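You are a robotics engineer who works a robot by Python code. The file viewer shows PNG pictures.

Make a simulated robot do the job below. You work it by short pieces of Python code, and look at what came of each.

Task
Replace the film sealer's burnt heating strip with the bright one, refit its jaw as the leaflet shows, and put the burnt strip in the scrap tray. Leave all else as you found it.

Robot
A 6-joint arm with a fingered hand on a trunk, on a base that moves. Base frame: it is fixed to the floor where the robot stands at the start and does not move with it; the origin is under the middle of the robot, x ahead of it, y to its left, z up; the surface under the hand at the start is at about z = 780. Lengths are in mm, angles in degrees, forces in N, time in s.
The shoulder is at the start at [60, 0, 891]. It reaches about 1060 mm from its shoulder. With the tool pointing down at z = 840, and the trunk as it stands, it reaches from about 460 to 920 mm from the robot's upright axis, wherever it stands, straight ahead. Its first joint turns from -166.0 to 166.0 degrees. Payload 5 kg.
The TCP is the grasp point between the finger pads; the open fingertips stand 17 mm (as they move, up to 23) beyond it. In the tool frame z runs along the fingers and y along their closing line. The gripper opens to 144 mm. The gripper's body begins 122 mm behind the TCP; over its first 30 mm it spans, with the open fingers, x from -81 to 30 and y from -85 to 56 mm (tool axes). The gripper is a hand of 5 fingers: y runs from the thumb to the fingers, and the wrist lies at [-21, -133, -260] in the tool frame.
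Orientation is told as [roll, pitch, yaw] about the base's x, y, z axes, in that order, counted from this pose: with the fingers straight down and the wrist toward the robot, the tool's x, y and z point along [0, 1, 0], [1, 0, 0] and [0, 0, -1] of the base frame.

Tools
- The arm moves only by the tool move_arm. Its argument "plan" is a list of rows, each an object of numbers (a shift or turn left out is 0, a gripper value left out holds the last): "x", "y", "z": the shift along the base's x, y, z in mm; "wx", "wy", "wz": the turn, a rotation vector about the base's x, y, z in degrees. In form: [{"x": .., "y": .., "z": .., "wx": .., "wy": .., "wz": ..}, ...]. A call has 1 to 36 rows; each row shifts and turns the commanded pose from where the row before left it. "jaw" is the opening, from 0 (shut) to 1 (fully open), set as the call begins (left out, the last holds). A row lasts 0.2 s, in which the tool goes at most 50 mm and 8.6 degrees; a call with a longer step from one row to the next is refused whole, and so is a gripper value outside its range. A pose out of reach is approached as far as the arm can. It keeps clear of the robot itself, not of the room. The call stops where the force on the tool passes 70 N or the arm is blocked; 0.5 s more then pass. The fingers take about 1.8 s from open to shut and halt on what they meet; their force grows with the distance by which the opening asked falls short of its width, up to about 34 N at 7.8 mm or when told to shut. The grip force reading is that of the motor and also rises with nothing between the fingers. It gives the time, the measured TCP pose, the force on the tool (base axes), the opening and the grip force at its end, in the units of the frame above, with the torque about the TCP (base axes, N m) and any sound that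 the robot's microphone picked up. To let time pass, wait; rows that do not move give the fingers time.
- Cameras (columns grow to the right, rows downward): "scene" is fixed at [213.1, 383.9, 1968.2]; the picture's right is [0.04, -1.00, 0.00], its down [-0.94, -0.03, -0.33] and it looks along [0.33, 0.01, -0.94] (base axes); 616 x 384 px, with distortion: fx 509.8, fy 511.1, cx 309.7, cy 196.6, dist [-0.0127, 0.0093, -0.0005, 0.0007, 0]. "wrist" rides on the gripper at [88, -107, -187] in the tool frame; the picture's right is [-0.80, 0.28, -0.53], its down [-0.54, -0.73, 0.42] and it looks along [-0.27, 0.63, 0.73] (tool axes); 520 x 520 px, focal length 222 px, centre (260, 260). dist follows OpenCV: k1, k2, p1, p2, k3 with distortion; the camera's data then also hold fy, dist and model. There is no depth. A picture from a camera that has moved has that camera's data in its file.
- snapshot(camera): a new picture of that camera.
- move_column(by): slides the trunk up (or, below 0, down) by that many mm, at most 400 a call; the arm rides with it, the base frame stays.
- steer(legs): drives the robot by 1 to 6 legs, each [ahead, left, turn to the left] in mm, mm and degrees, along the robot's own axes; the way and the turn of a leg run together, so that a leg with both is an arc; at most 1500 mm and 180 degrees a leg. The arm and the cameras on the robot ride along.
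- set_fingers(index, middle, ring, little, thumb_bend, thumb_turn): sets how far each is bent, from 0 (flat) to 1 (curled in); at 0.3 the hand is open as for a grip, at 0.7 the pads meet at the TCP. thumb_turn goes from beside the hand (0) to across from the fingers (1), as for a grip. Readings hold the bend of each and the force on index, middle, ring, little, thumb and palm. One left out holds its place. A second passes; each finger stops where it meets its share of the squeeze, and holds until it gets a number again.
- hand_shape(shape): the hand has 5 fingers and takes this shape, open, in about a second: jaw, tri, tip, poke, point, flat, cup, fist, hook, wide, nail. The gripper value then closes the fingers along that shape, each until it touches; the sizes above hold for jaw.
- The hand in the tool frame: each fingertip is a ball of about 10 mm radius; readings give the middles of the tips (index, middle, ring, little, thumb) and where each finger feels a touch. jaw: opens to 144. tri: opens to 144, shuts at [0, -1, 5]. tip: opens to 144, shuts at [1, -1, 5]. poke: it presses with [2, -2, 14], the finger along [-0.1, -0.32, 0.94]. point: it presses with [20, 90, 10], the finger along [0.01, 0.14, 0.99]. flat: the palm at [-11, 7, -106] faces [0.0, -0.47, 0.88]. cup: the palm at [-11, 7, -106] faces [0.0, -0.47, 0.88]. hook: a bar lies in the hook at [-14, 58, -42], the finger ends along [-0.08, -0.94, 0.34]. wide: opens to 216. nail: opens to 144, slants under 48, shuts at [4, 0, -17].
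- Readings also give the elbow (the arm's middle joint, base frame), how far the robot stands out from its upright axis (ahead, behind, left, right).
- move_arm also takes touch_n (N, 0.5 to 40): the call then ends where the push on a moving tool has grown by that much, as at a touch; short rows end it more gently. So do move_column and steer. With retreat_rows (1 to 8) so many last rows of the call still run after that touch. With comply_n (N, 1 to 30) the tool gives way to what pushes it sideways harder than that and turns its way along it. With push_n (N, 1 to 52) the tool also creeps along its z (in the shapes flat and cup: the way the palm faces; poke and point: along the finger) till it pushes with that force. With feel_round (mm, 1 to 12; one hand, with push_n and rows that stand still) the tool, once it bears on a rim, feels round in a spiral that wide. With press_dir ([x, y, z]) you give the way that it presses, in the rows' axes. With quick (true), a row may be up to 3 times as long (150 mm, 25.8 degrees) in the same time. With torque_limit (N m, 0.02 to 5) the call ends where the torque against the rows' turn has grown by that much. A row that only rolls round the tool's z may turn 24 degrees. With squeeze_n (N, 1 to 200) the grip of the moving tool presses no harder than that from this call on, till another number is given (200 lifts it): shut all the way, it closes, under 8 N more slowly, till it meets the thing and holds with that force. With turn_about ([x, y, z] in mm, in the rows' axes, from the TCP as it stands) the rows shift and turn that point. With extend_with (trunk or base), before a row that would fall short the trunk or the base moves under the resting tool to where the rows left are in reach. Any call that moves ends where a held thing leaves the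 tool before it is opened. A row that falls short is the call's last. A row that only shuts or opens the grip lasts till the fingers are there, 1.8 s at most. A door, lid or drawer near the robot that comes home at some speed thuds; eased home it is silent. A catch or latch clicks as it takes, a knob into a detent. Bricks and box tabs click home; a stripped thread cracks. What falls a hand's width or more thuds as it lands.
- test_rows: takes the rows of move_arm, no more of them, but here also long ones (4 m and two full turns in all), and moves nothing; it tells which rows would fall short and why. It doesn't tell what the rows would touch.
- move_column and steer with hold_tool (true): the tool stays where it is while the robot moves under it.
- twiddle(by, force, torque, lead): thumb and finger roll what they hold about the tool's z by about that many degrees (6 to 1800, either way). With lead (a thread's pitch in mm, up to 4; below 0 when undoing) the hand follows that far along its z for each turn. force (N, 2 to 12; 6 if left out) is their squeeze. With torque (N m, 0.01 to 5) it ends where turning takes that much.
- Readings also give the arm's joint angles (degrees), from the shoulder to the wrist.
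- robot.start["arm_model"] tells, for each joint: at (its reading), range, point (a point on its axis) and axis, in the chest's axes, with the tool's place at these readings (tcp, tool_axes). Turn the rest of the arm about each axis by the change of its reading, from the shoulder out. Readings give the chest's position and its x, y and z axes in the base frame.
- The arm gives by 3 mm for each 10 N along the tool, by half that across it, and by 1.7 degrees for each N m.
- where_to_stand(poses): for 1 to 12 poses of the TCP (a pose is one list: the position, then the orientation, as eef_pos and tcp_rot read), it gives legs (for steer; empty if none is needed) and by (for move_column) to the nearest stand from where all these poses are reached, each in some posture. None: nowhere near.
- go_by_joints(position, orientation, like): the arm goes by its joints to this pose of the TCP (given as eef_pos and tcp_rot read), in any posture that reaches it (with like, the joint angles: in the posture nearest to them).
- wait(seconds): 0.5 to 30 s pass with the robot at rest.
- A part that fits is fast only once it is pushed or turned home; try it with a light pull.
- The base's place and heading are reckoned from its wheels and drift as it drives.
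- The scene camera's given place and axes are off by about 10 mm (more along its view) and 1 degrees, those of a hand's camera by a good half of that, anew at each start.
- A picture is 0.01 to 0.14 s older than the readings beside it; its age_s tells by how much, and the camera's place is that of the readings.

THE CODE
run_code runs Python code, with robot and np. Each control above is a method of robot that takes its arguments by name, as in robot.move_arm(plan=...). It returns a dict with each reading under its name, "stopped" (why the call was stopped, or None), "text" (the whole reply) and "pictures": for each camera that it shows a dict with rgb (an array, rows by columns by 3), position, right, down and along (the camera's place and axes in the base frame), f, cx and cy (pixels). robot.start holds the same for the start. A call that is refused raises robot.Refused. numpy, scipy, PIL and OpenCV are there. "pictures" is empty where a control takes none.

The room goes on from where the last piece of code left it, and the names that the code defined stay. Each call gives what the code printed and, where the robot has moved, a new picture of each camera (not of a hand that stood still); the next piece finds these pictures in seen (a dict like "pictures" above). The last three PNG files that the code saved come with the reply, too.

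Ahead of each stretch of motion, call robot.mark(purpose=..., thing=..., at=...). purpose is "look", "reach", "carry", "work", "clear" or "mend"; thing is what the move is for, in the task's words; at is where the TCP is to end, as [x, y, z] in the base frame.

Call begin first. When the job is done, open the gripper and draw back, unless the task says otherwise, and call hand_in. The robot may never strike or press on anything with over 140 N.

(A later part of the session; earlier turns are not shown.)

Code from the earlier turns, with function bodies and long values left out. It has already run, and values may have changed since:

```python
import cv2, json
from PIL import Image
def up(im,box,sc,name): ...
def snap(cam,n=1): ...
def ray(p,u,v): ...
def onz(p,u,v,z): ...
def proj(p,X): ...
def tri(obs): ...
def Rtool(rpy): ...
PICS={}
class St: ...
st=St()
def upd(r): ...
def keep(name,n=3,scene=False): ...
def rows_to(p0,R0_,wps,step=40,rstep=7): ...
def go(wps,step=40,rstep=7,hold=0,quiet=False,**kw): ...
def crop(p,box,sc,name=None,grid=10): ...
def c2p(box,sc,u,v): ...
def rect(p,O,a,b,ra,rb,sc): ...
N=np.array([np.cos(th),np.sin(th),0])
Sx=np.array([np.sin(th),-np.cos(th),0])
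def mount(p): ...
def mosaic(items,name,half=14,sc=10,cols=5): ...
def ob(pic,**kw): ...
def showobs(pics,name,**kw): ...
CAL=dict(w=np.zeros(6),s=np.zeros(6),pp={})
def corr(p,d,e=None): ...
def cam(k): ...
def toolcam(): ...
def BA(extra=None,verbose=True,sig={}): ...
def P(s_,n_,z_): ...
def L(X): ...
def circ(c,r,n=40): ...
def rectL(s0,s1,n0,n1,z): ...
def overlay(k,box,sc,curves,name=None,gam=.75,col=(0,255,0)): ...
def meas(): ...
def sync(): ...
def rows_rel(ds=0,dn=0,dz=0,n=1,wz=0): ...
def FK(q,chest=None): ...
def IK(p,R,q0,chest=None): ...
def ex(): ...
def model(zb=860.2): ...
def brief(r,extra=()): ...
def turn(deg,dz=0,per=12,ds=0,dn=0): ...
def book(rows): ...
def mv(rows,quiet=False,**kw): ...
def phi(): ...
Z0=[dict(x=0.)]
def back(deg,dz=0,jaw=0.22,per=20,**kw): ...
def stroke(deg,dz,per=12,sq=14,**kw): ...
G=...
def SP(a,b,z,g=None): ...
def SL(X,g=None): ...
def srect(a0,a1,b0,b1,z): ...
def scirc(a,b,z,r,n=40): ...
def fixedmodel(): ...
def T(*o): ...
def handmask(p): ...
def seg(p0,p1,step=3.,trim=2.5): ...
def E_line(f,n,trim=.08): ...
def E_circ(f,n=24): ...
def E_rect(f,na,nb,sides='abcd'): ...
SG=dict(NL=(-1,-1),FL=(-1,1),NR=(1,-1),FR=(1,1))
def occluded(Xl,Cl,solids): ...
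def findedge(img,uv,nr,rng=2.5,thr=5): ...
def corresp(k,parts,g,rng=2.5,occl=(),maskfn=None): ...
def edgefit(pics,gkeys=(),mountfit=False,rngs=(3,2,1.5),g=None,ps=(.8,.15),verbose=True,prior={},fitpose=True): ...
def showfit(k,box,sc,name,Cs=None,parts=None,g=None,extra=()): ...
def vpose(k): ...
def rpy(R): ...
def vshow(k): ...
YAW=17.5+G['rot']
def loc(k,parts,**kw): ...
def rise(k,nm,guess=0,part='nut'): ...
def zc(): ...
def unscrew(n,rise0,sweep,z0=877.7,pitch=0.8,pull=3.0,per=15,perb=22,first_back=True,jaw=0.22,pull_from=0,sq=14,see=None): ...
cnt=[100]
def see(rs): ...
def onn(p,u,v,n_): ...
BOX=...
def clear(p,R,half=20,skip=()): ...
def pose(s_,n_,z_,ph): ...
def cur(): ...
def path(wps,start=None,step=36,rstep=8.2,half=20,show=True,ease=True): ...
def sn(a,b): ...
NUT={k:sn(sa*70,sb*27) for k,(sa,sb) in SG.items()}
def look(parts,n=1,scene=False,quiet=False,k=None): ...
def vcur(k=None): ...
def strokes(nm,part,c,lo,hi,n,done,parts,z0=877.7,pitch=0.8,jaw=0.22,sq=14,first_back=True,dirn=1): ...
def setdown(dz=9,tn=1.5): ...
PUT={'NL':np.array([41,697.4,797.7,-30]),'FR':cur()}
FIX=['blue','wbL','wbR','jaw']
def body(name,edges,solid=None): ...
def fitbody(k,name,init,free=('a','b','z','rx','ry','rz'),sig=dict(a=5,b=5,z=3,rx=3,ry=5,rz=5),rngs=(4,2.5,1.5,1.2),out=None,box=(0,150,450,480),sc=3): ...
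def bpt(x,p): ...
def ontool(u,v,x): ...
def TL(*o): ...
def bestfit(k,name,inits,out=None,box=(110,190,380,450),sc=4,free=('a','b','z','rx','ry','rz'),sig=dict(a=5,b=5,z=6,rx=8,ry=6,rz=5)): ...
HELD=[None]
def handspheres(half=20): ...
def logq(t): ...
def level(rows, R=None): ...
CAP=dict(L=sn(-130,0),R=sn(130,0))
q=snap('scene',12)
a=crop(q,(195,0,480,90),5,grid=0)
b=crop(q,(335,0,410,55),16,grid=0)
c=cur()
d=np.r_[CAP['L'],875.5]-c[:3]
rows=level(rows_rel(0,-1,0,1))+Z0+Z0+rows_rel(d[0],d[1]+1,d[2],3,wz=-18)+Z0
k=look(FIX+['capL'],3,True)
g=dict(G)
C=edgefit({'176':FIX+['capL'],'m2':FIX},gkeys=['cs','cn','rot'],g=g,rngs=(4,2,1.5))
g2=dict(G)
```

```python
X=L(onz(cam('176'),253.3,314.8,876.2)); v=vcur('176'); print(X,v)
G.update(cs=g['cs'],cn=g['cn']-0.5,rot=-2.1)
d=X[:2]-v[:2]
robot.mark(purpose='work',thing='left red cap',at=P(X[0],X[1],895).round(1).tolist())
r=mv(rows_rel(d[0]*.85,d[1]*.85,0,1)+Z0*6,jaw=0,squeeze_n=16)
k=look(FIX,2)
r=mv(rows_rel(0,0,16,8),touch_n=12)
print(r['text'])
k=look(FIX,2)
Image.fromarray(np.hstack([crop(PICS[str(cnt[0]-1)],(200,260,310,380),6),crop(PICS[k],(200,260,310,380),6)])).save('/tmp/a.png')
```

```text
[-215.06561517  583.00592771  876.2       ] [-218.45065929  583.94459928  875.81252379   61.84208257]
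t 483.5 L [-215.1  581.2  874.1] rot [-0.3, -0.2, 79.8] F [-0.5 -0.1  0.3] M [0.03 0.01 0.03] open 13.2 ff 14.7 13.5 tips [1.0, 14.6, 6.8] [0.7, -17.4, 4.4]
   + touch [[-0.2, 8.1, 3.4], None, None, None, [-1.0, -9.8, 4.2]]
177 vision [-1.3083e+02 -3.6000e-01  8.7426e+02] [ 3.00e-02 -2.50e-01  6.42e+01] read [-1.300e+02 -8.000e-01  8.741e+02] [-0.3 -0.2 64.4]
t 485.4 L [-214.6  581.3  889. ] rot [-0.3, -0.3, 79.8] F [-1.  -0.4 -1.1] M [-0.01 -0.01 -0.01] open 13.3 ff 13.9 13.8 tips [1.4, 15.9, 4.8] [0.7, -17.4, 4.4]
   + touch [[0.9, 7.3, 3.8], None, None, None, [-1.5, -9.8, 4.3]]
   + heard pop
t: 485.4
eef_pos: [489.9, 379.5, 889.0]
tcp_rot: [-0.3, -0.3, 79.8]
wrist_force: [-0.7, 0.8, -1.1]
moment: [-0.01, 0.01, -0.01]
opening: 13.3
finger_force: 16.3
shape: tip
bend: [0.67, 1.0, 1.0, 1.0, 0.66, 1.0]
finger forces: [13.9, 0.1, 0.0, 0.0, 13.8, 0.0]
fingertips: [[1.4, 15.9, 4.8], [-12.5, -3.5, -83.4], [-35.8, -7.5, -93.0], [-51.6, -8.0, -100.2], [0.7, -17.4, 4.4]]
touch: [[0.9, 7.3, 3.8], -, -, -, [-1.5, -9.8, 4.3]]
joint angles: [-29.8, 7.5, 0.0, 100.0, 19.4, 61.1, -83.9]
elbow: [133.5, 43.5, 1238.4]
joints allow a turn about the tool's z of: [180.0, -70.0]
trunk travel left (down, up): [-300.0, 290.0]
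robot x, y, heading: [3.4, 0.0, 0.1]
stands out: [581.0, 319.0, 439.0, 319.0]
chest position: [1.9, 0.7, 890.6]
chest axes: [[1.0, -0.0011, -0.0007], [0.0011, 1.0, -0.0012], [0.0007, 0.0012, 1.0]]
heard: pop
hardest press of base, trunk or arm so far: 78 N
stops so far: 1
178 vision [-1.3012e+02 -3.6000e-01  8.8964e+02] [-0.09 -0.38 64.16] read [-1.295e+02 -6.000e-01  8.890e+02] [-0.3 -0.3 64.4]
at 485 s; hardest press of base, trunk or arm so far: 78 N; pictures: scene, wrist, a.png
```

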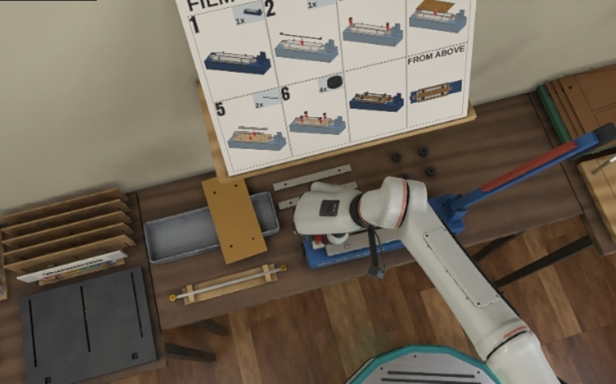

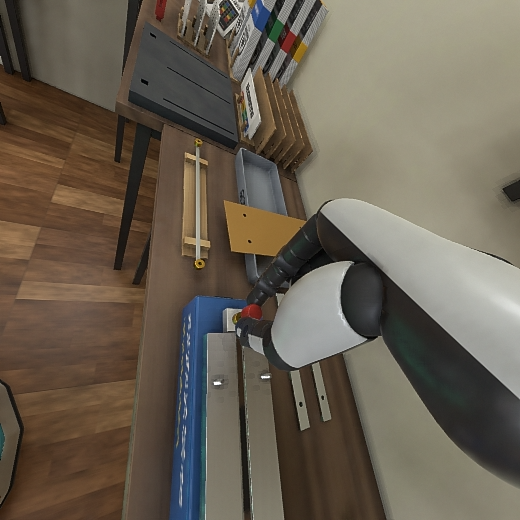

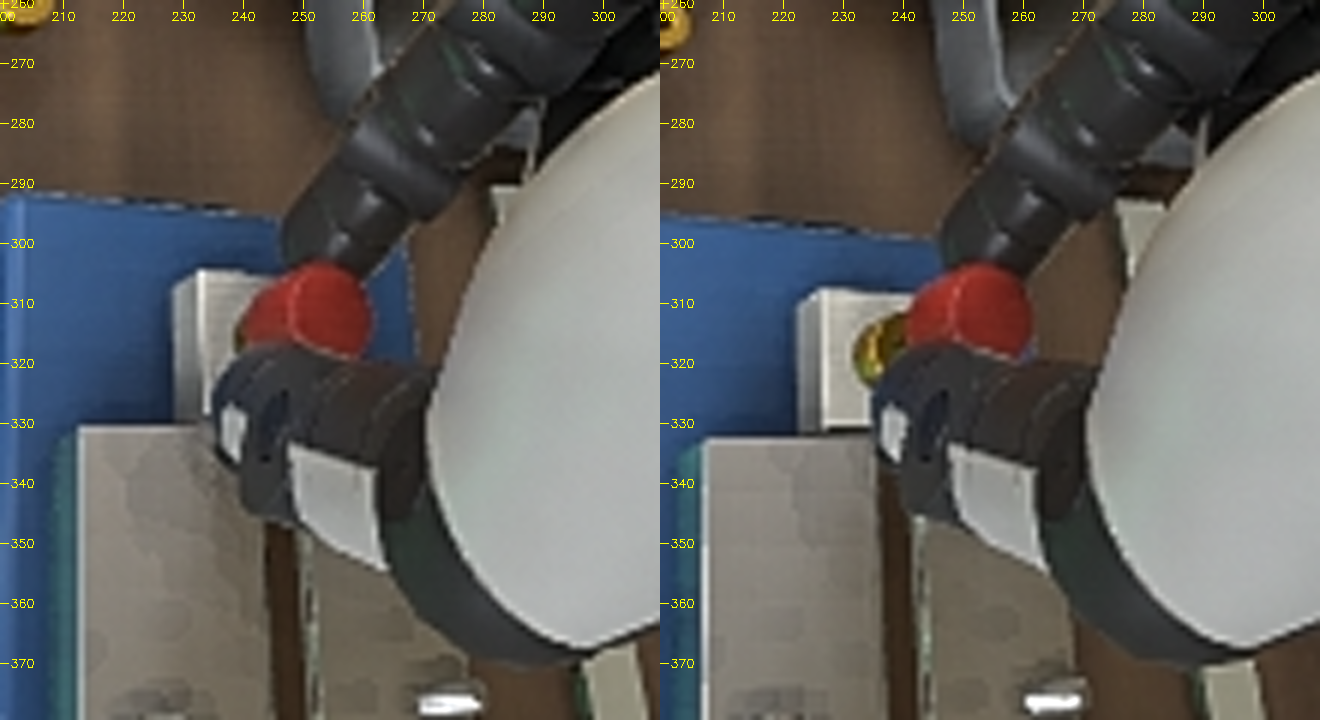

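```python
def rebox():
    global NUT,CAP
    NUT={k:sn(sa*70,sb*27) for k,(sa,sb) in SG.items()}
    CAP={'L':sn(-130.2,0),'R':sn(130.2,0)}
    def bb(a0,a1,b0,b1,z0,z1):
        Q=np.array([sn(a,b) for a in (a0,a1) for b in (b0,b1)]);return (Q[:,0].min(),Q[:,0].max(),Q[:,1].min(),Q[:,1].max(),z0,z1)
    BOX['base']=bb(-160.5,208.3,-44,44,780,840.5);BOX['jaw']=bb(-145,145,-36,36,840,855.5);BOX['posts']=bb(170.5,198.5,-26.5,26.5,840,908)
    BOX['capL']=bb(-139,-121,-9,9,840,877);BOX['capR']=bb(121,139,-9,9,840,877);BOX['studs']=bb(-73,73,-30,30,855,868);BOX['inlet']=bb(-173,-160,-16,16,790,825)
rebox();print(CAP,NUT)
BOX.pop('capL')
print(HELD)
GR={'capL':dict(z=874.3)}
rows=path([(-205,590,897,56),(-140,650,884,28),(-70,698,835,4),(-57,705,808,0)],half=18)
```

```text
{'L': array([-215.29419918,  581.99445659]), 'R': array([ 44.93091456, 572.45243484])} {'NL': array([-156.12401   ,  552.80663869]), 'FL': array([-154.14524973,  606.77037196]), 'NR': array([-16.21803488, 547.67651947]), 'FR': array([-14.23927461, 601.64025274])}
[None]
9 rows; clearance {'base': 23, 'jaw': 16, 'studs': 7, 'table': 12}
at 485 s; hardest press of base, trunk or arm so far: 78 N; pictures: none, as the robot has not moved
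```

```python
robot.mark(purpose='carry',thing='left red cap',at=P(-57,705,795).round(1).tolist())
rows=path([(-205,590,900,56),(-140,650,890,28),(-70,698,838,4),(-57,705,808,0)],half=18)
r=mv(level(rows))
k=look(FIX,2,True)
Image.fromarray(crop(PICS[k],(200,260,310,380),8)).save('/tmp/a.png')
```

```text
10 rows; clearance {'base': 23, 'jaw': 17, 'studs': 11, 'table': 12}
t 488.1 L [-59.5 707.1 808.4] rot [0.3, 0.1, 17.7] F [-0.3 -0.1 -0.4] M [ 0.01 -0.01  0.01] open 13.3 ff 13.8 13.9 tips [1.4, 15.9, 4.8] [0.7, -17.4, 4.4]
   + touch [[0.3, 8.2, 4.5], None, None, None, [-1.0, -10.3, 4.3]]
179 vision [ 20.4  129.97 809.36] [0.42 0.05 1.94] read [ 20.9 130.8 808.4] [0.3 0.1 2.3]
at 488 s; hardest press of base, trunk or arm so far: 78 N; pictures: scene, wrist, a.png
```

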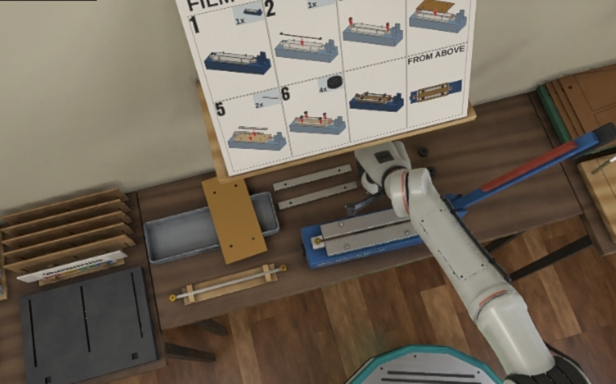

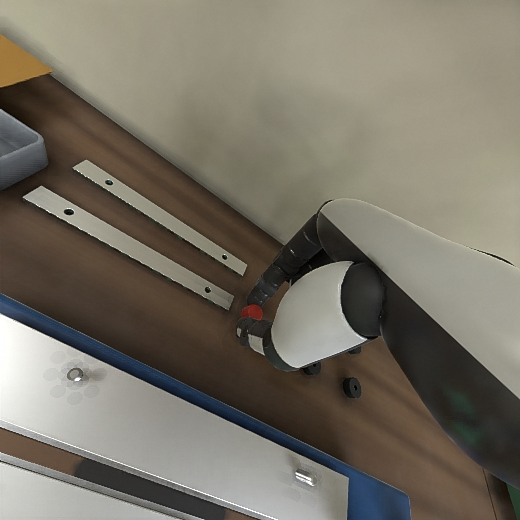

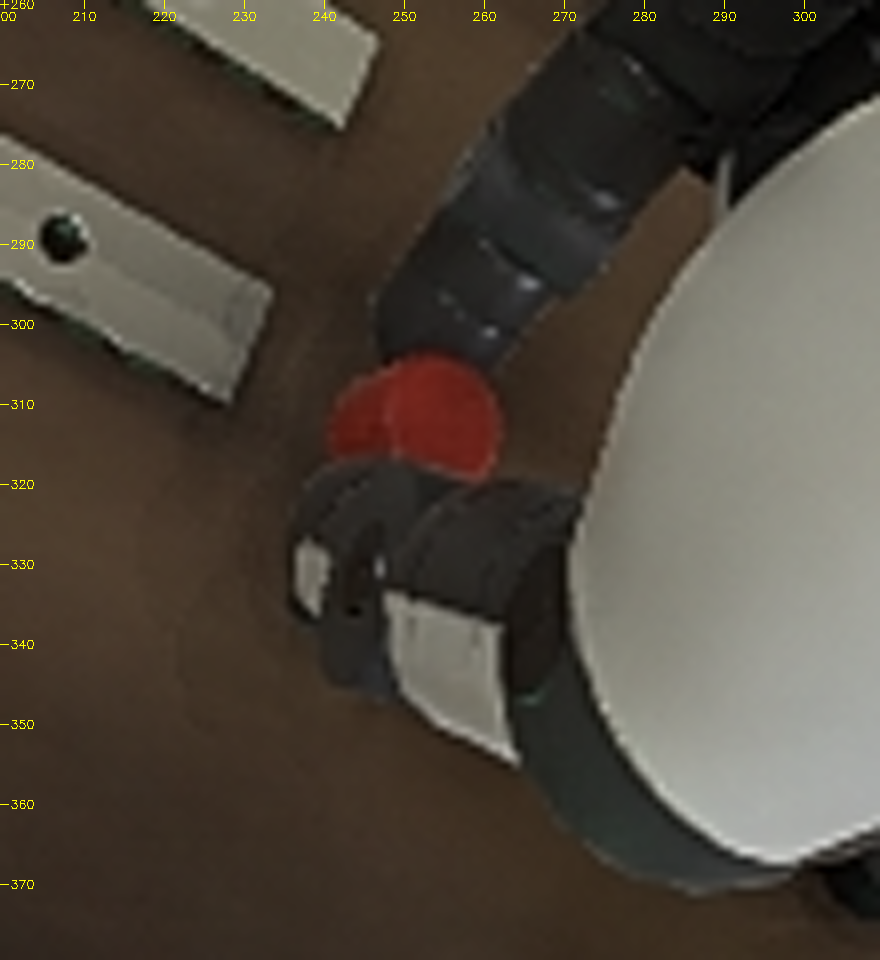

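```python
r=mv(rows_rel(7,0,-8,2)+rows_rel(0,0,-9,5),touch_n=1.5)
k=look(FIX,2)
Image.fromarray(crop(PICS[k],(200,260,310,380),8)).save('/tmp/a.png')
```

```text
t 489.8 L [-51.2 706.8 797. ] rot [0.2, 0.0, 17.8] F [-0.9 -0.  -0.1] M [ 0.01 -0.    0.  ] open 13.3 ff 15.4 14.3 tips [1.4, 15.9, 4.8] [0.7, -17.4, 4.4]
   STOP stopped in row 6: the force on the tool changed by as much as was asked; the commanded pose now lies on the row's line, as far along as the tool got
   + touch [[0.5, 8.4, 4.8], None, None, None, [-0.5, -9.2, 3.9]]
180 vision [ 29.11 129.65 798.22] [0.25 0.09 1.95] read [ 29.2 130.8 797. ] [0.2 0.  2.4]
at 490 s; hardest press of base, trunk or arm so far: 78 N; pictures: scene, wrist, a.png
```

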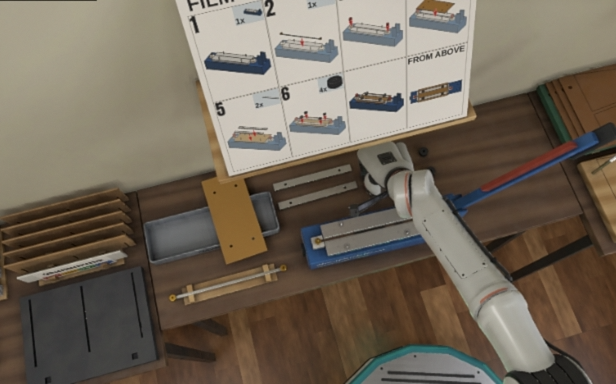

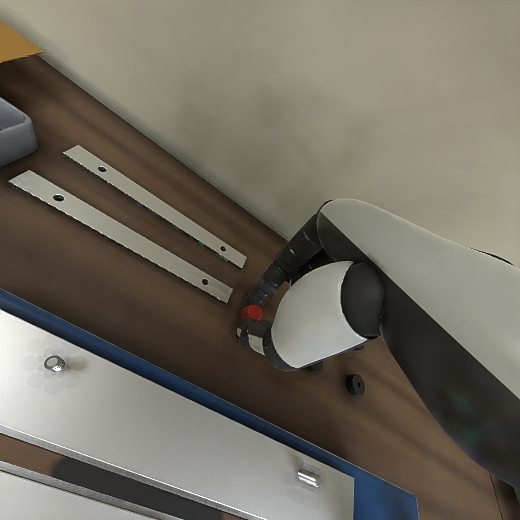

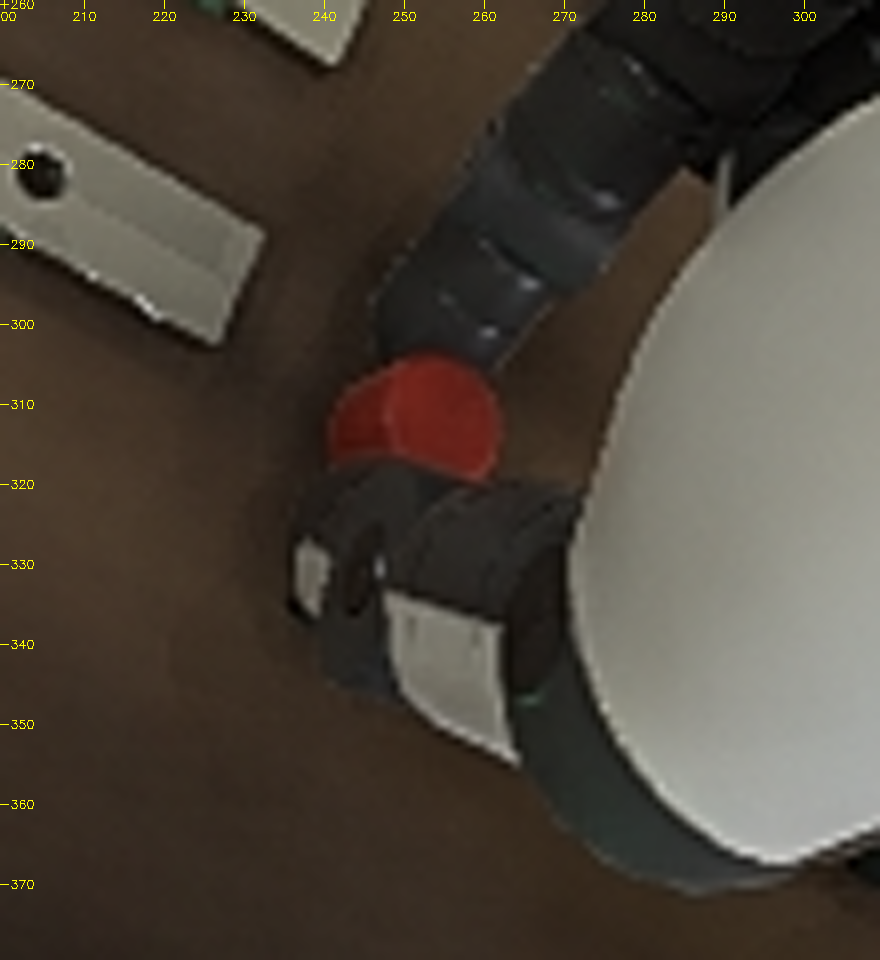

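```python
robot.mark(purpose='clear',thing='left red cap',at=P(-51,707,830).round(1).tolist())
r=mv(Z0*3,jaw=0.15)
k=look(FIX,2)
Image.fromarray(crop(PICS[k],(200,260,310,380),8)).save('/tmp/a.png')
```

```text
t 491.1 L [-49.8 706.1 797.1] rot [0.2, 0.1, 17.8] F [-0.1 -0.1  0.8] M [-0.   -0.01  0.01] open 21.5 ff 0.5 0.2 tips [0.7, 19.4, 5.1] [0.4, -22.2, 4.2]
   + touch [[5.0, 21.0, 18.1], None, None, None, None]
181 vision [ 30.12 129.22 797.36] [0.31 0.17 1.94] read [ 30.7 130.1 797.1] [0.2 0.1 2.4]
at 491 s; hardest press of base, trunk or arm so far: 78 N; pictures: scene, wrist, a.png
```

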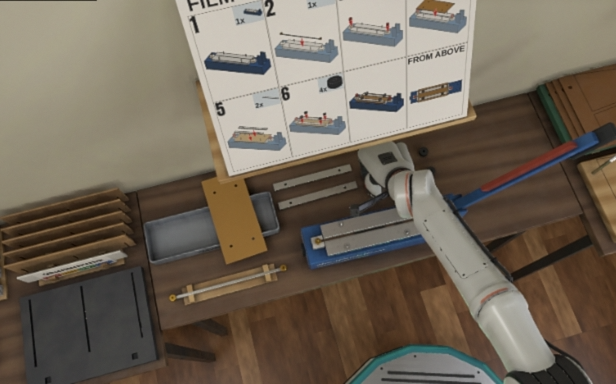

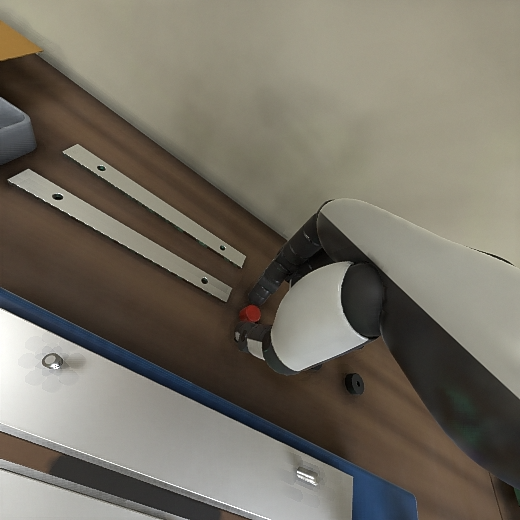

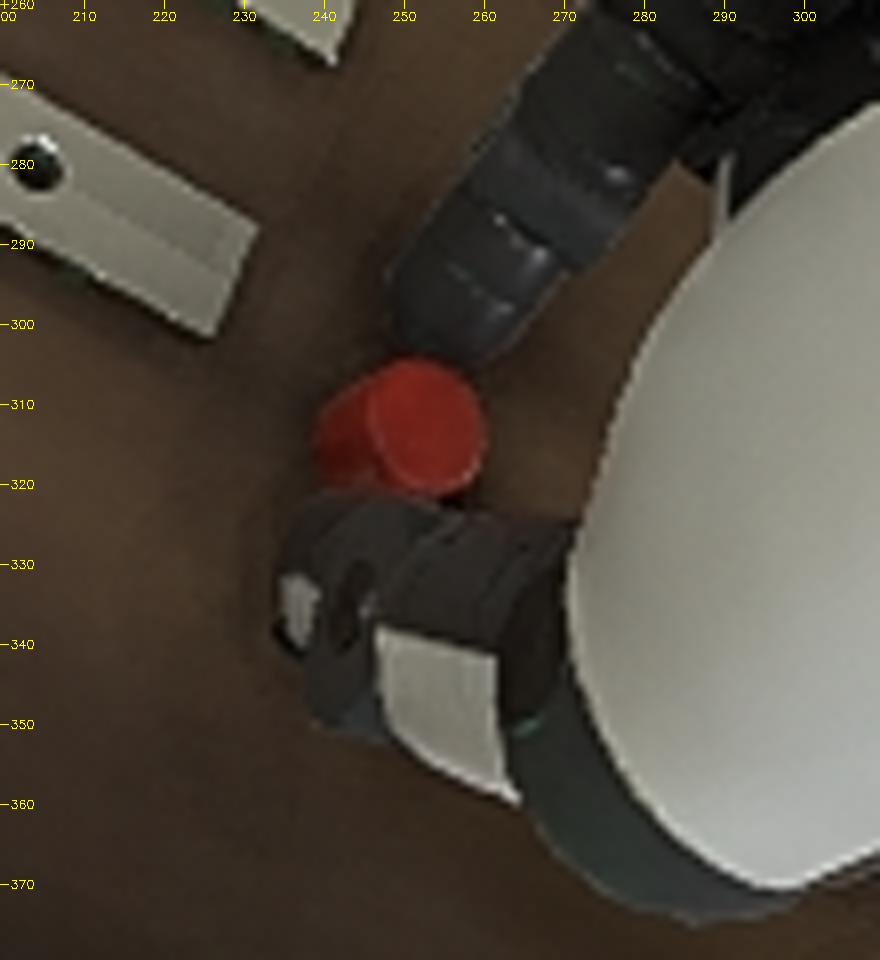

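```python
PUT['capL']=L(onz(cam('181'),252.6,313.0,795))[:2];print(PUT)
for ph in range(-60,50,10):
    c=clear(*pose(*CAP['R'],875.5,ph),28,skip=('capR',));print(ph,{k:round(v) for k,v in c.items() if v<40})
```

```text
{'NL': array([ 41. , 697.4, 797.7, -30. ]), 'FR': array([111.74059749, 751.79428627, 798.1       , -29.54879902]), 'NR': array([112.16068208, 698.92081912, 798.2       , -29.54879902]), 'FL': array([ 40.62195515, 755.02982508, 797.7       , -29.64879902]), 'barF': array([-1.81172946e+02,  7.58589595e+02,  7.76500000e+02, -2.48799022e-01]), 'barN': array([-1.79085278e+02,  7.13997986e+02,  7.74700000e+02, -2.48799022e-01]), 'cov': array([-385.06467116,  703.86835347,  800.4       ,   90.25120098]), 'capL': array([-49.76295744, 704.60153921])}
-60 {'base': 18, 'jaw': 4, 'posts': -11, 'studs': 18, 'lever': -16}
-50 {'base': 18, 'jaw': 4, 'posts': -5, 'studs': 20, 'lever': -20}
-40 {'base': 18, 'jaw': 4, 'posts': -4, 'studs': 24, 'lever': -28}
-30 {'base': 18, 'jaw': 4, 'posts': -4, 'studs': 30, 'lever': -28}
-20 {'base': 18, 'jaw': 4, 'posts': -4, 'studs': 34, 'lever': -26}
-10 {'base': 18, 'jaw': 4, 'posts': -4, 'studs': 39, 'lever': -29}
0 {'base': 18, 'jaw': 4, 'posts': -4, 'lever': -17}
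10 {'base': 18, 'jaw': 4, 'posts': -4, 'lever': -6}
20 {'base': 18, 'jaw': 4, 'posts': -1, 'studs': 36, 'lever': 5}
30 {'base': 18, 'jaw': 4, 'posts': 5, 'studs': 32, 'lever': 15}
40 {'base': 18, 'jaw': 4, 'posts': 0, 'studs': 28, 'lever': 10}
at 491 s; hardest press of base, trunk or arm so far: 78 N; pictures: none, as the robot has not moved
```

```python
# which stored pictures show the lever?
cands=[]
for kk,p in PICS.items():
    if kk[0]=='S': continue
    pc=cam(kk)
    X=np.array([P(99,571.5,893),P(170,571.5,1000)])
    if ((X-pc['position'])@pc['along']>20).all():
        uv=proj(pc,X)
        if (uv>10).all() and (uv<510).all():
            m=handmask(pc)
            ii=uv.astype(int)
            cands.append((kk,uv.round().tolist(),[int(m[j[1],j[0]]) for j in ii],L(p['tcp']).round(),round(p['rot'][2]-YAW)))
for c in cands:
    if sum(c[2])==0: print(c)
```

```text
('7', [[269.0, 154.0], [318.0, 69.0]], [0, 0], array([-153.,  544.,  878.]), -100)
('8', [[269.0, 154.0], [317.0, 69.0]], [0, 0], array([-153.,  543.,  878.]), -100)
('11', [[269.0, 154.0], [317.0, 69.0]], [0, 0], array([-155.,  545.,  878.]), -100)
('101', [[269.0, 153.0], [319.0, 67.0]], [0, 0], array([-154.,  544.,  879.]), -100)
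('102', [[268.0, 154.0], [317.0, 69.0]], [0, 0], array([-156.,  544.,  878.]), -100)
('103', [[268.0, 153.0], [317.0, 68.0]], [0, 0], array([-156.,  544.,  878.]), -100)
('104', [[269.0, 153.0], [317.0, 67.0]], [0, 0], array([-154.,  543.,  878.]), -100)
('117', [[239.0, 218.0], [292.0, 110.0]], [0, 0], array([-15., 547., 894.]), -108)
('118', [[245.0, 211.0], [302.0, 96.0]], [0, 0], array([-14., 545., 877.]), -108)
('120', [[243.0, 211.0], [300.0, 95.0]], [0, 0], array([-14., 543., 878.]), -108)
('121', [[245.0, 211.0], [302.0, 95.0]], [0, 0], array([-14., 545., 878.]), -108)
('122', [[244.0, 211.0], [301.0, 97.0]], [0, 0], array([-13., 543., 880.]), -108)
('123', [[245.0, 211.0], [302.0, 95.0]], [0, 0], array([-14., 546., 878.]), -108)
('124', [[244.0, 211.0], [301.0, 96.0]], [0, 0], array([-14., 543., 878.]), -108)
('125', [[245.0, 212.0], [302.0, 99.0]], [0, 0], array([-13., 545., 880.]), -108)
('126', [[243.0, 212.0], [299.0, 98.0]], [0, 0], array([-15., 544., 880.]), -108)
('128', [[310.0, 196.0], [363.0, 131.0]], [0, 0], array([-157.,  598.,  892.]), -89)
('129', [[317.0, 191.0], [372.0, 124.0]], [0, 0], array([-153.,  597.,  878.]), -89)
('130', [[317.0, 191.0], [372.0, 123.0]], [0, 0], array([-155.,  597.,  878.]), -89)
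('131', [[317.0, 191.0], [373.0, 124.0]], [0, 0], array([-154.,  597.,  879.]), -89)
('132', [[316.0, 192.0], [371.0, 125.0]], [0, 0], array([-153.,  597.,  879.]), -89)
('133', [[316.0, 190.0], [371.0, 123.0]], [0, 0], array([-154.,  596.,  878.]), -89)
('134', [[317.0, 193.0], [372.0, 127.0]], [0, 0], array([-154.,  599.,  880.]), -89)
('135', [[315.0, 192.0], [370.0, 125.0]], [0, 0], array([-154.,  597.,  880.]), -89)
('136', [[317.0, 192.0], [372.0, 125.0]], [0, 0], array([-154.,  598.,  880.]), -89)
('137', [[316.0, 191.0], [371.0, 124.0]], [0, 0], array([-156.,  599.,  880.]), -89)
('138', [[316.0, 192.0], [370.0, 126.0]], [0, 0], array([-154.,  597.,  880.]), -89)
('168', [[280.0, 152.0], [323.0, 81.0]], [0, 0], array([-214.,  573.,  895.]), -100)
('169', [[285.0, 144.0], [330.0, 70.0]], [0, 0], array([-214.,  569.,  878.]), -100)
('171', [[286.0, 143.0], [332.0, 68.0]], [0, 0], array([-212.,  571.,  876.]), -100)
('172', [[286.0, 143.0], [332.0, 68.0]], [0, 0], array([-213.,  571.,  875.]), -100)
('173', [[325.0, 178.0], [378.0, 122.0]], [0, 0], array([-215.,  569.,  874.]), -82)
at 491 s; hardest press of base, trunk or arm so far: 78 N; pictures: none, as the robot has not moved
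```

```python
def lev(t): return P(99,571.5,893)+t*(P(320,571.5,1205)-P(99,571.5,893))
cv=[np.array([lev(t) for t in np.linspace(0,1,20)])]+[lev(t)[None] for t in np.linspace(0,1,11)]
overlay('118',(170,0,400,320),4,cv,'/tmp/a.png')
overlay('129',(250,20,450,260),5,cv,'/tmp/b.png')
overlay('S0',(380,100,616,270),5,cv,'/tmp/c.png')
```

```text
at 491 s; hardest press of base, trunk or arm so far: 78 N; pictures: a.png, b.png, c.png
```

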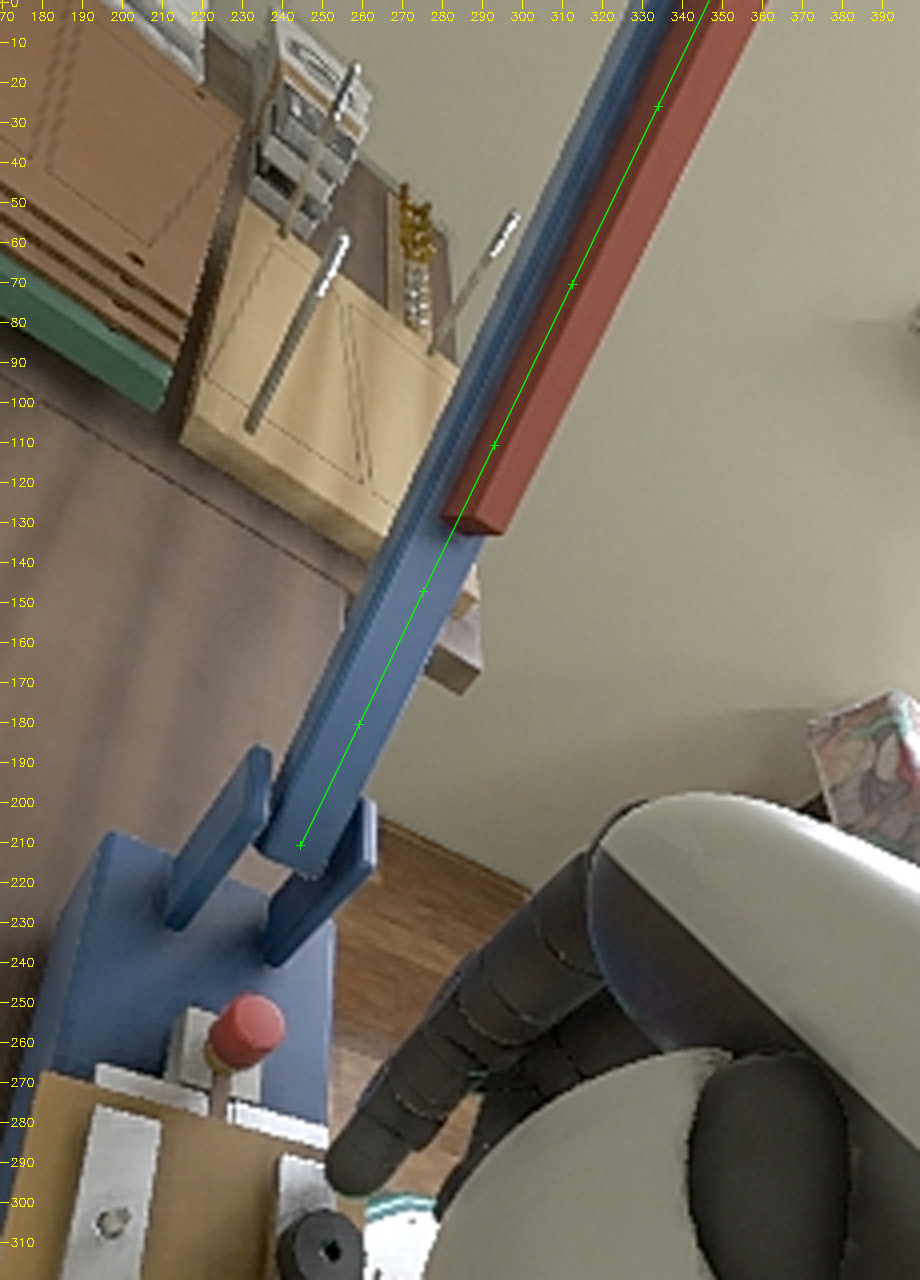

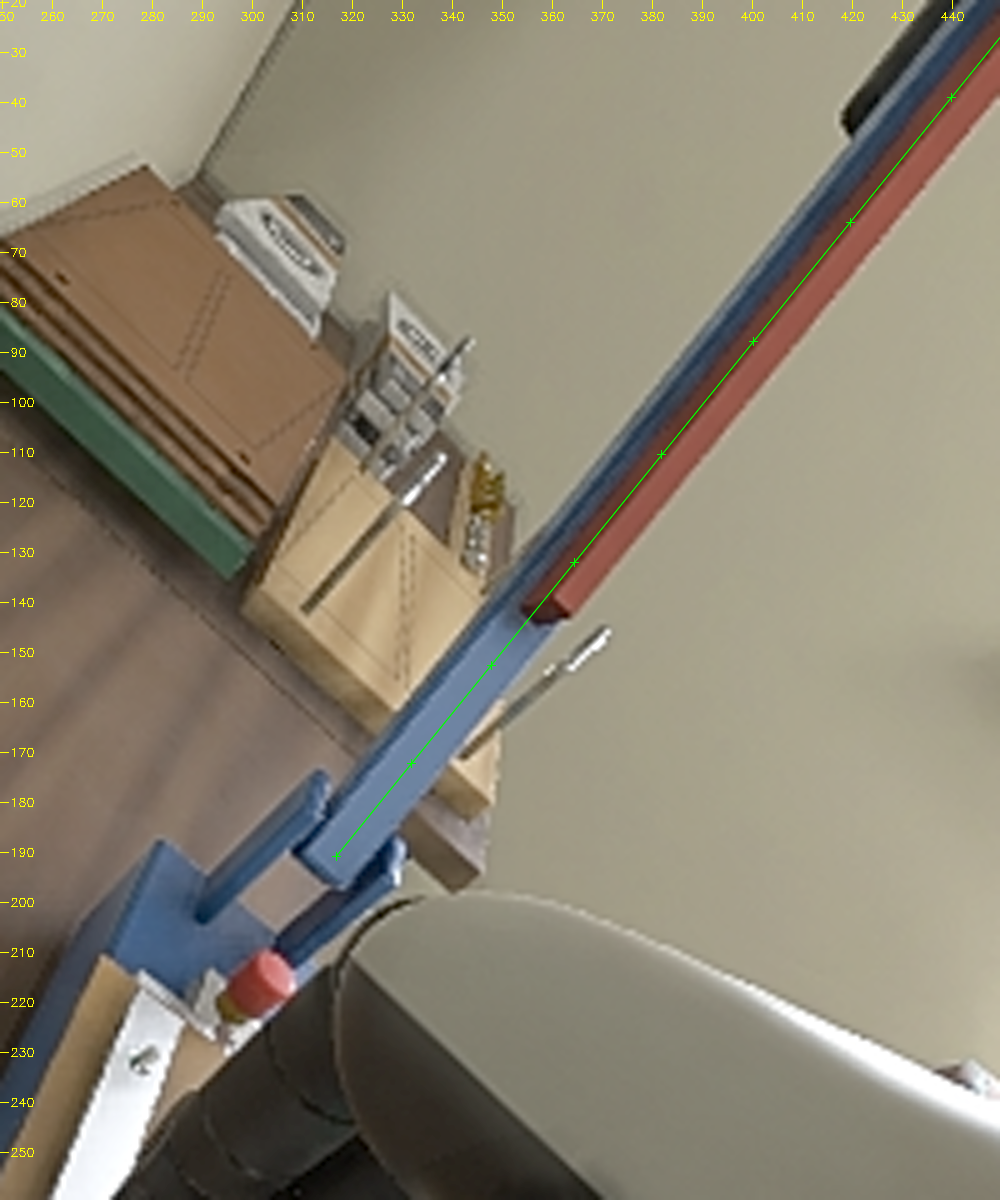

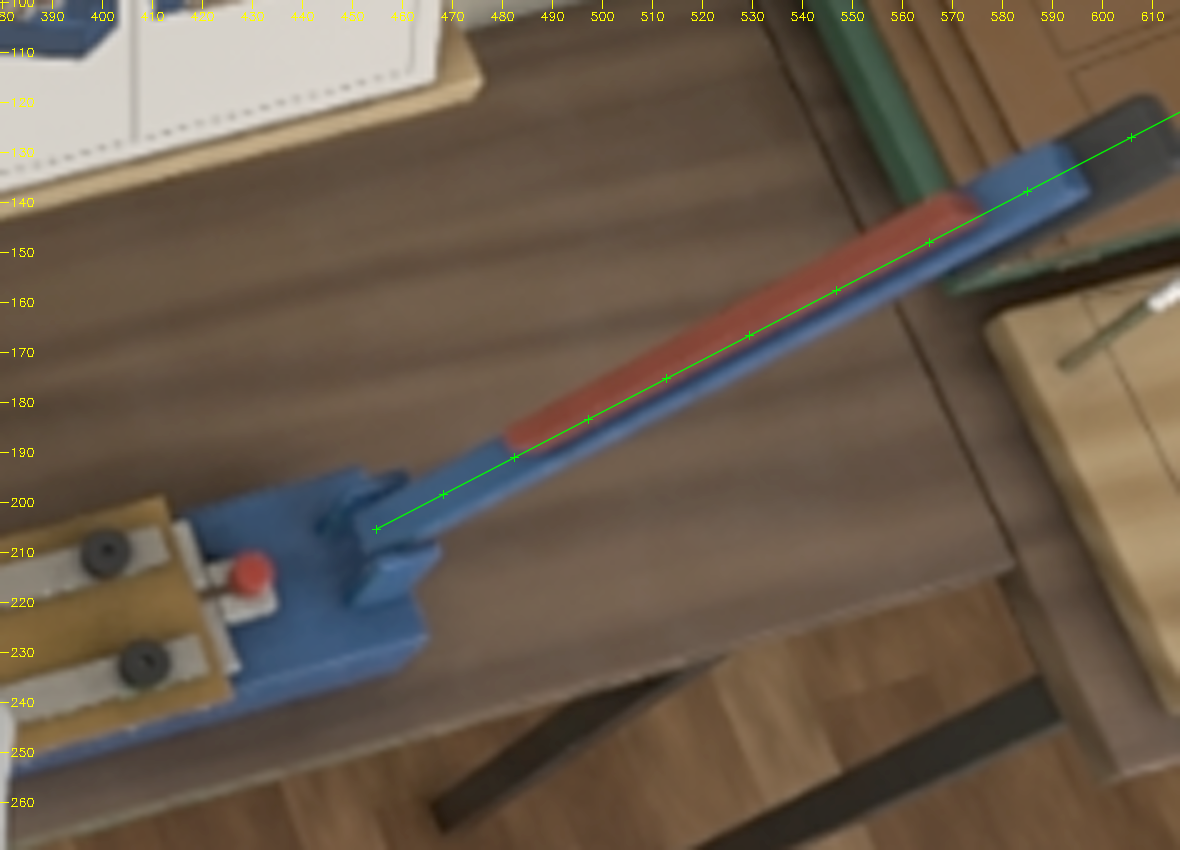

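```python
def _hs(half=20):
    if st.r['shape']=='nail':
        S_=[(4,half,-16,10),(3,half+20,-33,11),(3,half+32,-62,12),(3,-half-3,-17,10),(3,-half-30,-38,14),(5,-57,-85,22),(5,-45,-110,30)]
    else:
        S_=[(0,half,6,11),(0,half+18,-25,11),(3,half+26,-55,12),(0,-half,4,12.5),(3,-half-20,-22,14),(5,-half-25,-65,24),(5,-45,-110,30)]
    S_+=[(5,35,-105,18),(-21,-91,-204,45),(-21,-133,-260,48),(88,-107,-187,22),(-25,-45,-160,45),(-50,-30,-150,34)]
    for x,y,z in((-14,13,-48),(-38,9,-57),(-59,8,-64)):
        S_+=[(x,y,z,12),(x,y-24,z-19,11),(x-2,y+11,z-20,12),(x-5,y+22,z-41,17)]
    return np.array(S_,float)
def clear(p,R,half=20,skip=()):
    S_=handspheres(half);X=p+S_[:,:3]@R.T;Q=np.c_[X@Sx,X@N,X[:,2]];out={}
    for k,b in BOX.items():
        if k in skip: continue
        lo=np.array(b[::2]);hi=np.array(b[1::2]);out[k]=(np.linalg.norm(np.maximum(np.maximum(lo-Q,Q-hi),0),axis=1)-S_[:,3]).min()
    a=np.r_[sn(183.5,0),893.];b=np.r_[sn(404.5,0),1205.];u=(b-a)/np.linalg.norm(b-a);nr=np.array([-u[2],0,u[0]])
    def cap_(a,b,r):
        t=np.clip((Q-a)@(b-a)/((b-a)@(b-a)),0,1);return (np.linalg.norm(Q-a-t[:,None]*(b-a),axis=1)-S_[:,3]-r).min()
    out['lever']=min(cap_(a,b,17),cap_(a+.2*(b-a)+17*nr,a+.75*(b-a)+17*nr,11))
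    return out
for ph in range(-60,80,10):
    c=clear(*pose(*CAP['R'],875.5,ph),28,skip=('capR',));print(ph,{k:round(v) for k,v in c.items() if v<40})
```

```text
-60 {'base': 18, 'jaw': 4, 'posts': -11, 'studs': 18, 'lever': 2}
-50 {'base': 18, 'jaw': 4, 'posts': -5, 'studs': 20, 'lever': 6}
-40 {'base': 18, 'jaw': 3, 'posts': 3, 'studs': 24, 'lever': -2}
-30 {'base': 18, 'jaw': 3, 'posts': 11, 'studs': 30, 'lever': -8}
-20 {'base': 18, 'jaw': 3, 'posts': 13, 'studs': 34, 'lever': -6}
-10 {'base': 18, 'jaw': 3, 'posts': 13, 'studs': 39, 'lever': -7}
0 {'base': 18, 'jaw': 3, 'posts': 13, 'lever': -4}
10 {'base': 18, 'jaw': 3, 'posts': 13, 'lever': 2}
20 {'base': 18, 'jaw': 3, 'posts': 13, 'studs': 35, 'lever': 3}
30 {'base': 18, 'jaw': 3, 'posts': 9, 'studs': 31, 'lever': 10}
40 {'base': 18, 'jaw': 3, 'posts': 0, 'studs': 27, 'lever': 13}
50 {'base': 18, 'jaw': 3, 'posts': -8, 'studs': 24, 'lever': 5}
60 {'base': 18, 'jaw': 3, 'posts': -14, 'studs': 21, 'lever': -3}
70 {'base': 18, 'jaw': 3, 'posts': -14, 'studs': 19, 'lever': -11}
at 491 s; hardest press of base, trunk or arm so far: 78 N; pictures: none, as the robot has not moved
```

```python
BOX['pcapL']=(-59,-41,696,714,780,796)
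robot.mark(purpose='reach',thing='right red cap',at=P(*CAP['R'],875.5).round(1).tolist())
rows=path([(-50,706,815,0),(-45,690,860,6),(-22,645,897,15),(22,592,903,25),(CAP['R'][0]-1,CAP['R'][1]+1,897,27)],half=28)
r=mv(level(rows),jaw=0.21)
k=look(FIX+['capR'],3,True)
print(vcur(),CAP['R'])
Image.fromarray(cv2.resize(PICS[k]['rgb'],None,fx=2,fy=2,interpolation=cv2.INTER_CUBIC)).save('/tmp/w.png')
```

```text
8 rows; clearance {'base': 10, 'jaw': 11, 'posts': 14, 'capR': 8, 'studs': 14, 'table': 0, 'pcapL': 5, 'lever': 12}
t 493.7 L [ 41.4 572.6 897.7] rot [0.3, 0.1, 44.6] F [ 0.1  0.8 -0.5] M [-0.02 -0.04 -0.01] open 32.0 ff 0.0 0.0 tips [0.1, 25.4, 6.1] [-0.5, -27.1, 4.2]
182 vision [1.2812e+02 2.9000e-01 8.9700e+02] [ 0.59  0.2  29.16] read [1.267e+02 1.000e-01 8.977e+02] [ 0.3  0.1 29.2]
[ 42.85824079 572.81920657 896.99705109  26.81361625] [ 44.93091456 572.45243484]
at 494 s; hardest press of base, trunk or arm so far: 78 N; pictures: scene, wrist, w.png
```

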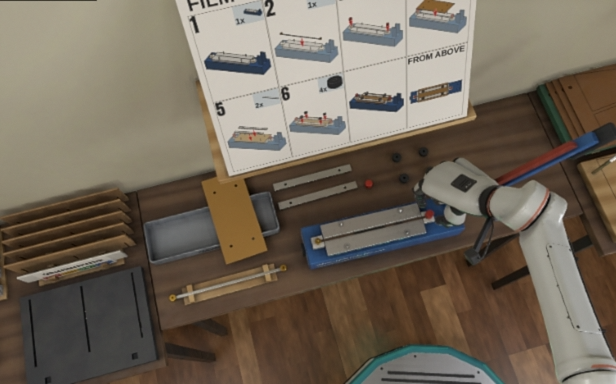

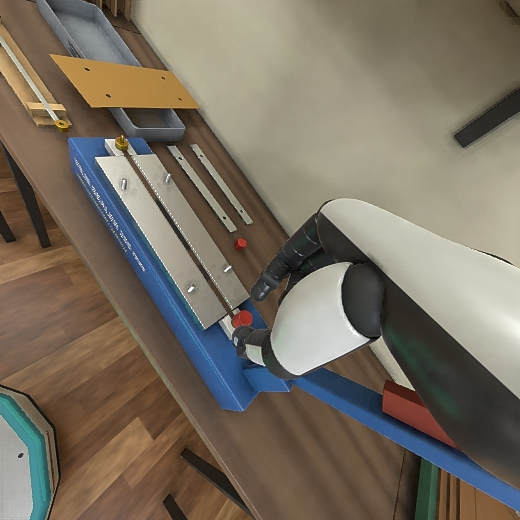

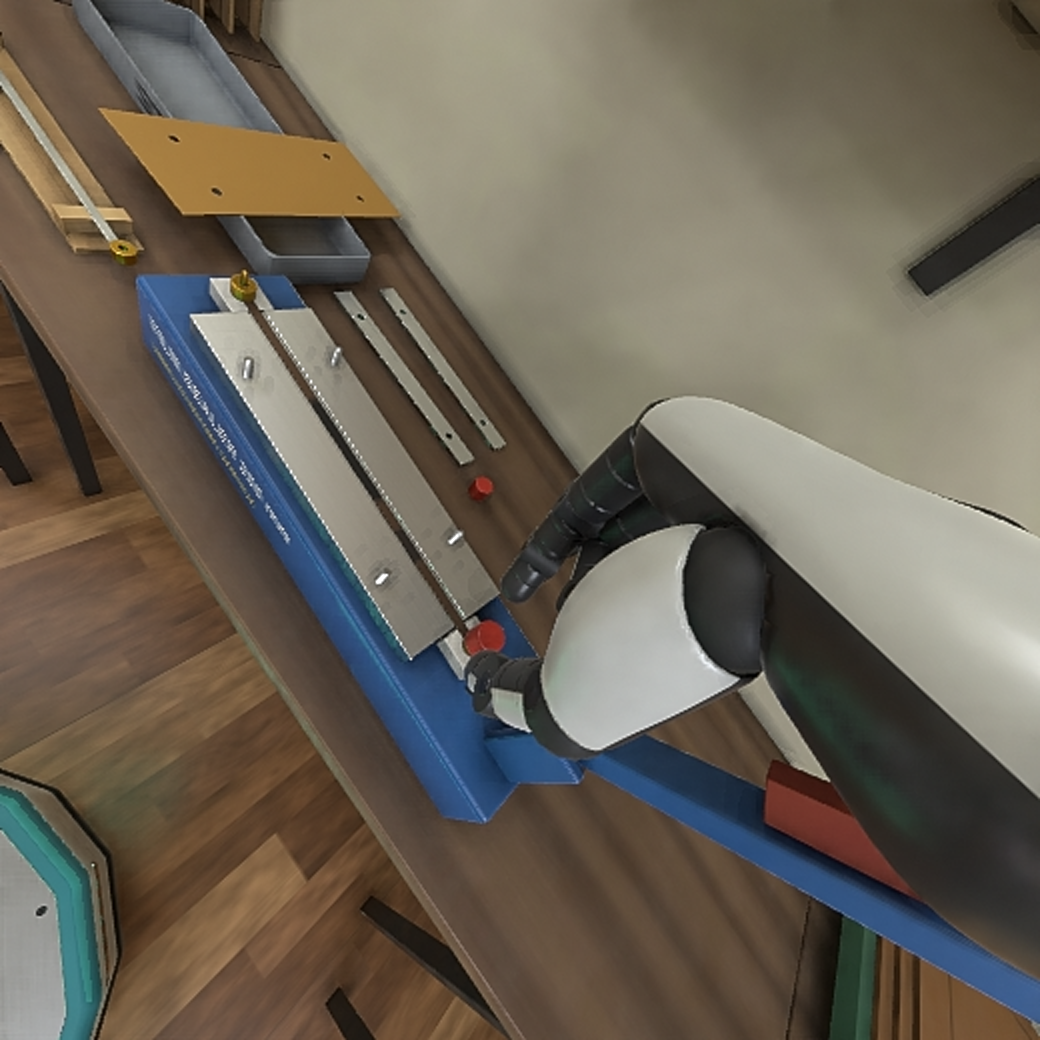

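```python
g=dict(G)
C=edgefit({'182':FIX+['capR'],'176':FIX+['capL'],'177':FIX,'178':FIX,'179':FIX,'180':FIX,'181':FIX},gkeys=['cs','cn','rot'],g=g,rngs=(3,2,1.5))
showfit('182',(50,110,300,420),4,'/tmp/a.png',C,g=g)
keep('182b',10);CAL['pp']['182b']=CAL['pp']['182'].copy();PICS['182b']['shape']='tip'
b=crop(PICS['182b'],(95,125,150,175),18,'/tmp/b.png',5)
b=crop(PICS['182b'],(35,100,85,145),18,'/tmp/c.png',5)
```

```text
{'cs': (np.float64(-84.69), np.float64(0.38)), 'cn': (np.float64(578.45), np.float64(0.31)), 'rot': (np.float64(-1.73), np.float64(0.06))}
182 n 212 mad 0.18 [-0.19 -0.49 -0.18  0.05  0.18  0.2 ]
176 n 108 mad 0.23 [-0.37  0.01 -1.47  0.07  0.14  0.03]
177 n 79 mad 0.32 [ 0.88  0.88 -0.39  0.08  0.14  0.  ]
178 n 89 mad 0.2 [-0.26  0.47 -0.63  0.07  0.12  0.02]
179 n 85 mad 0.2 [ 0.3  -0.16 -0.64 -0.04  0.15 -0.06]
180 n 81 mad 0.13 [-0.66 -0.53 -0.5  -0.02  0.1  -0.05]
181 n 81 mad 0.07 [ 0.21 -0.16  0.05 -0.01  0.04 -0.  ]
at 494 s; hardest press of base, trunk or arm so far: 78 N; pictures: a.png, b.png, c.png
```

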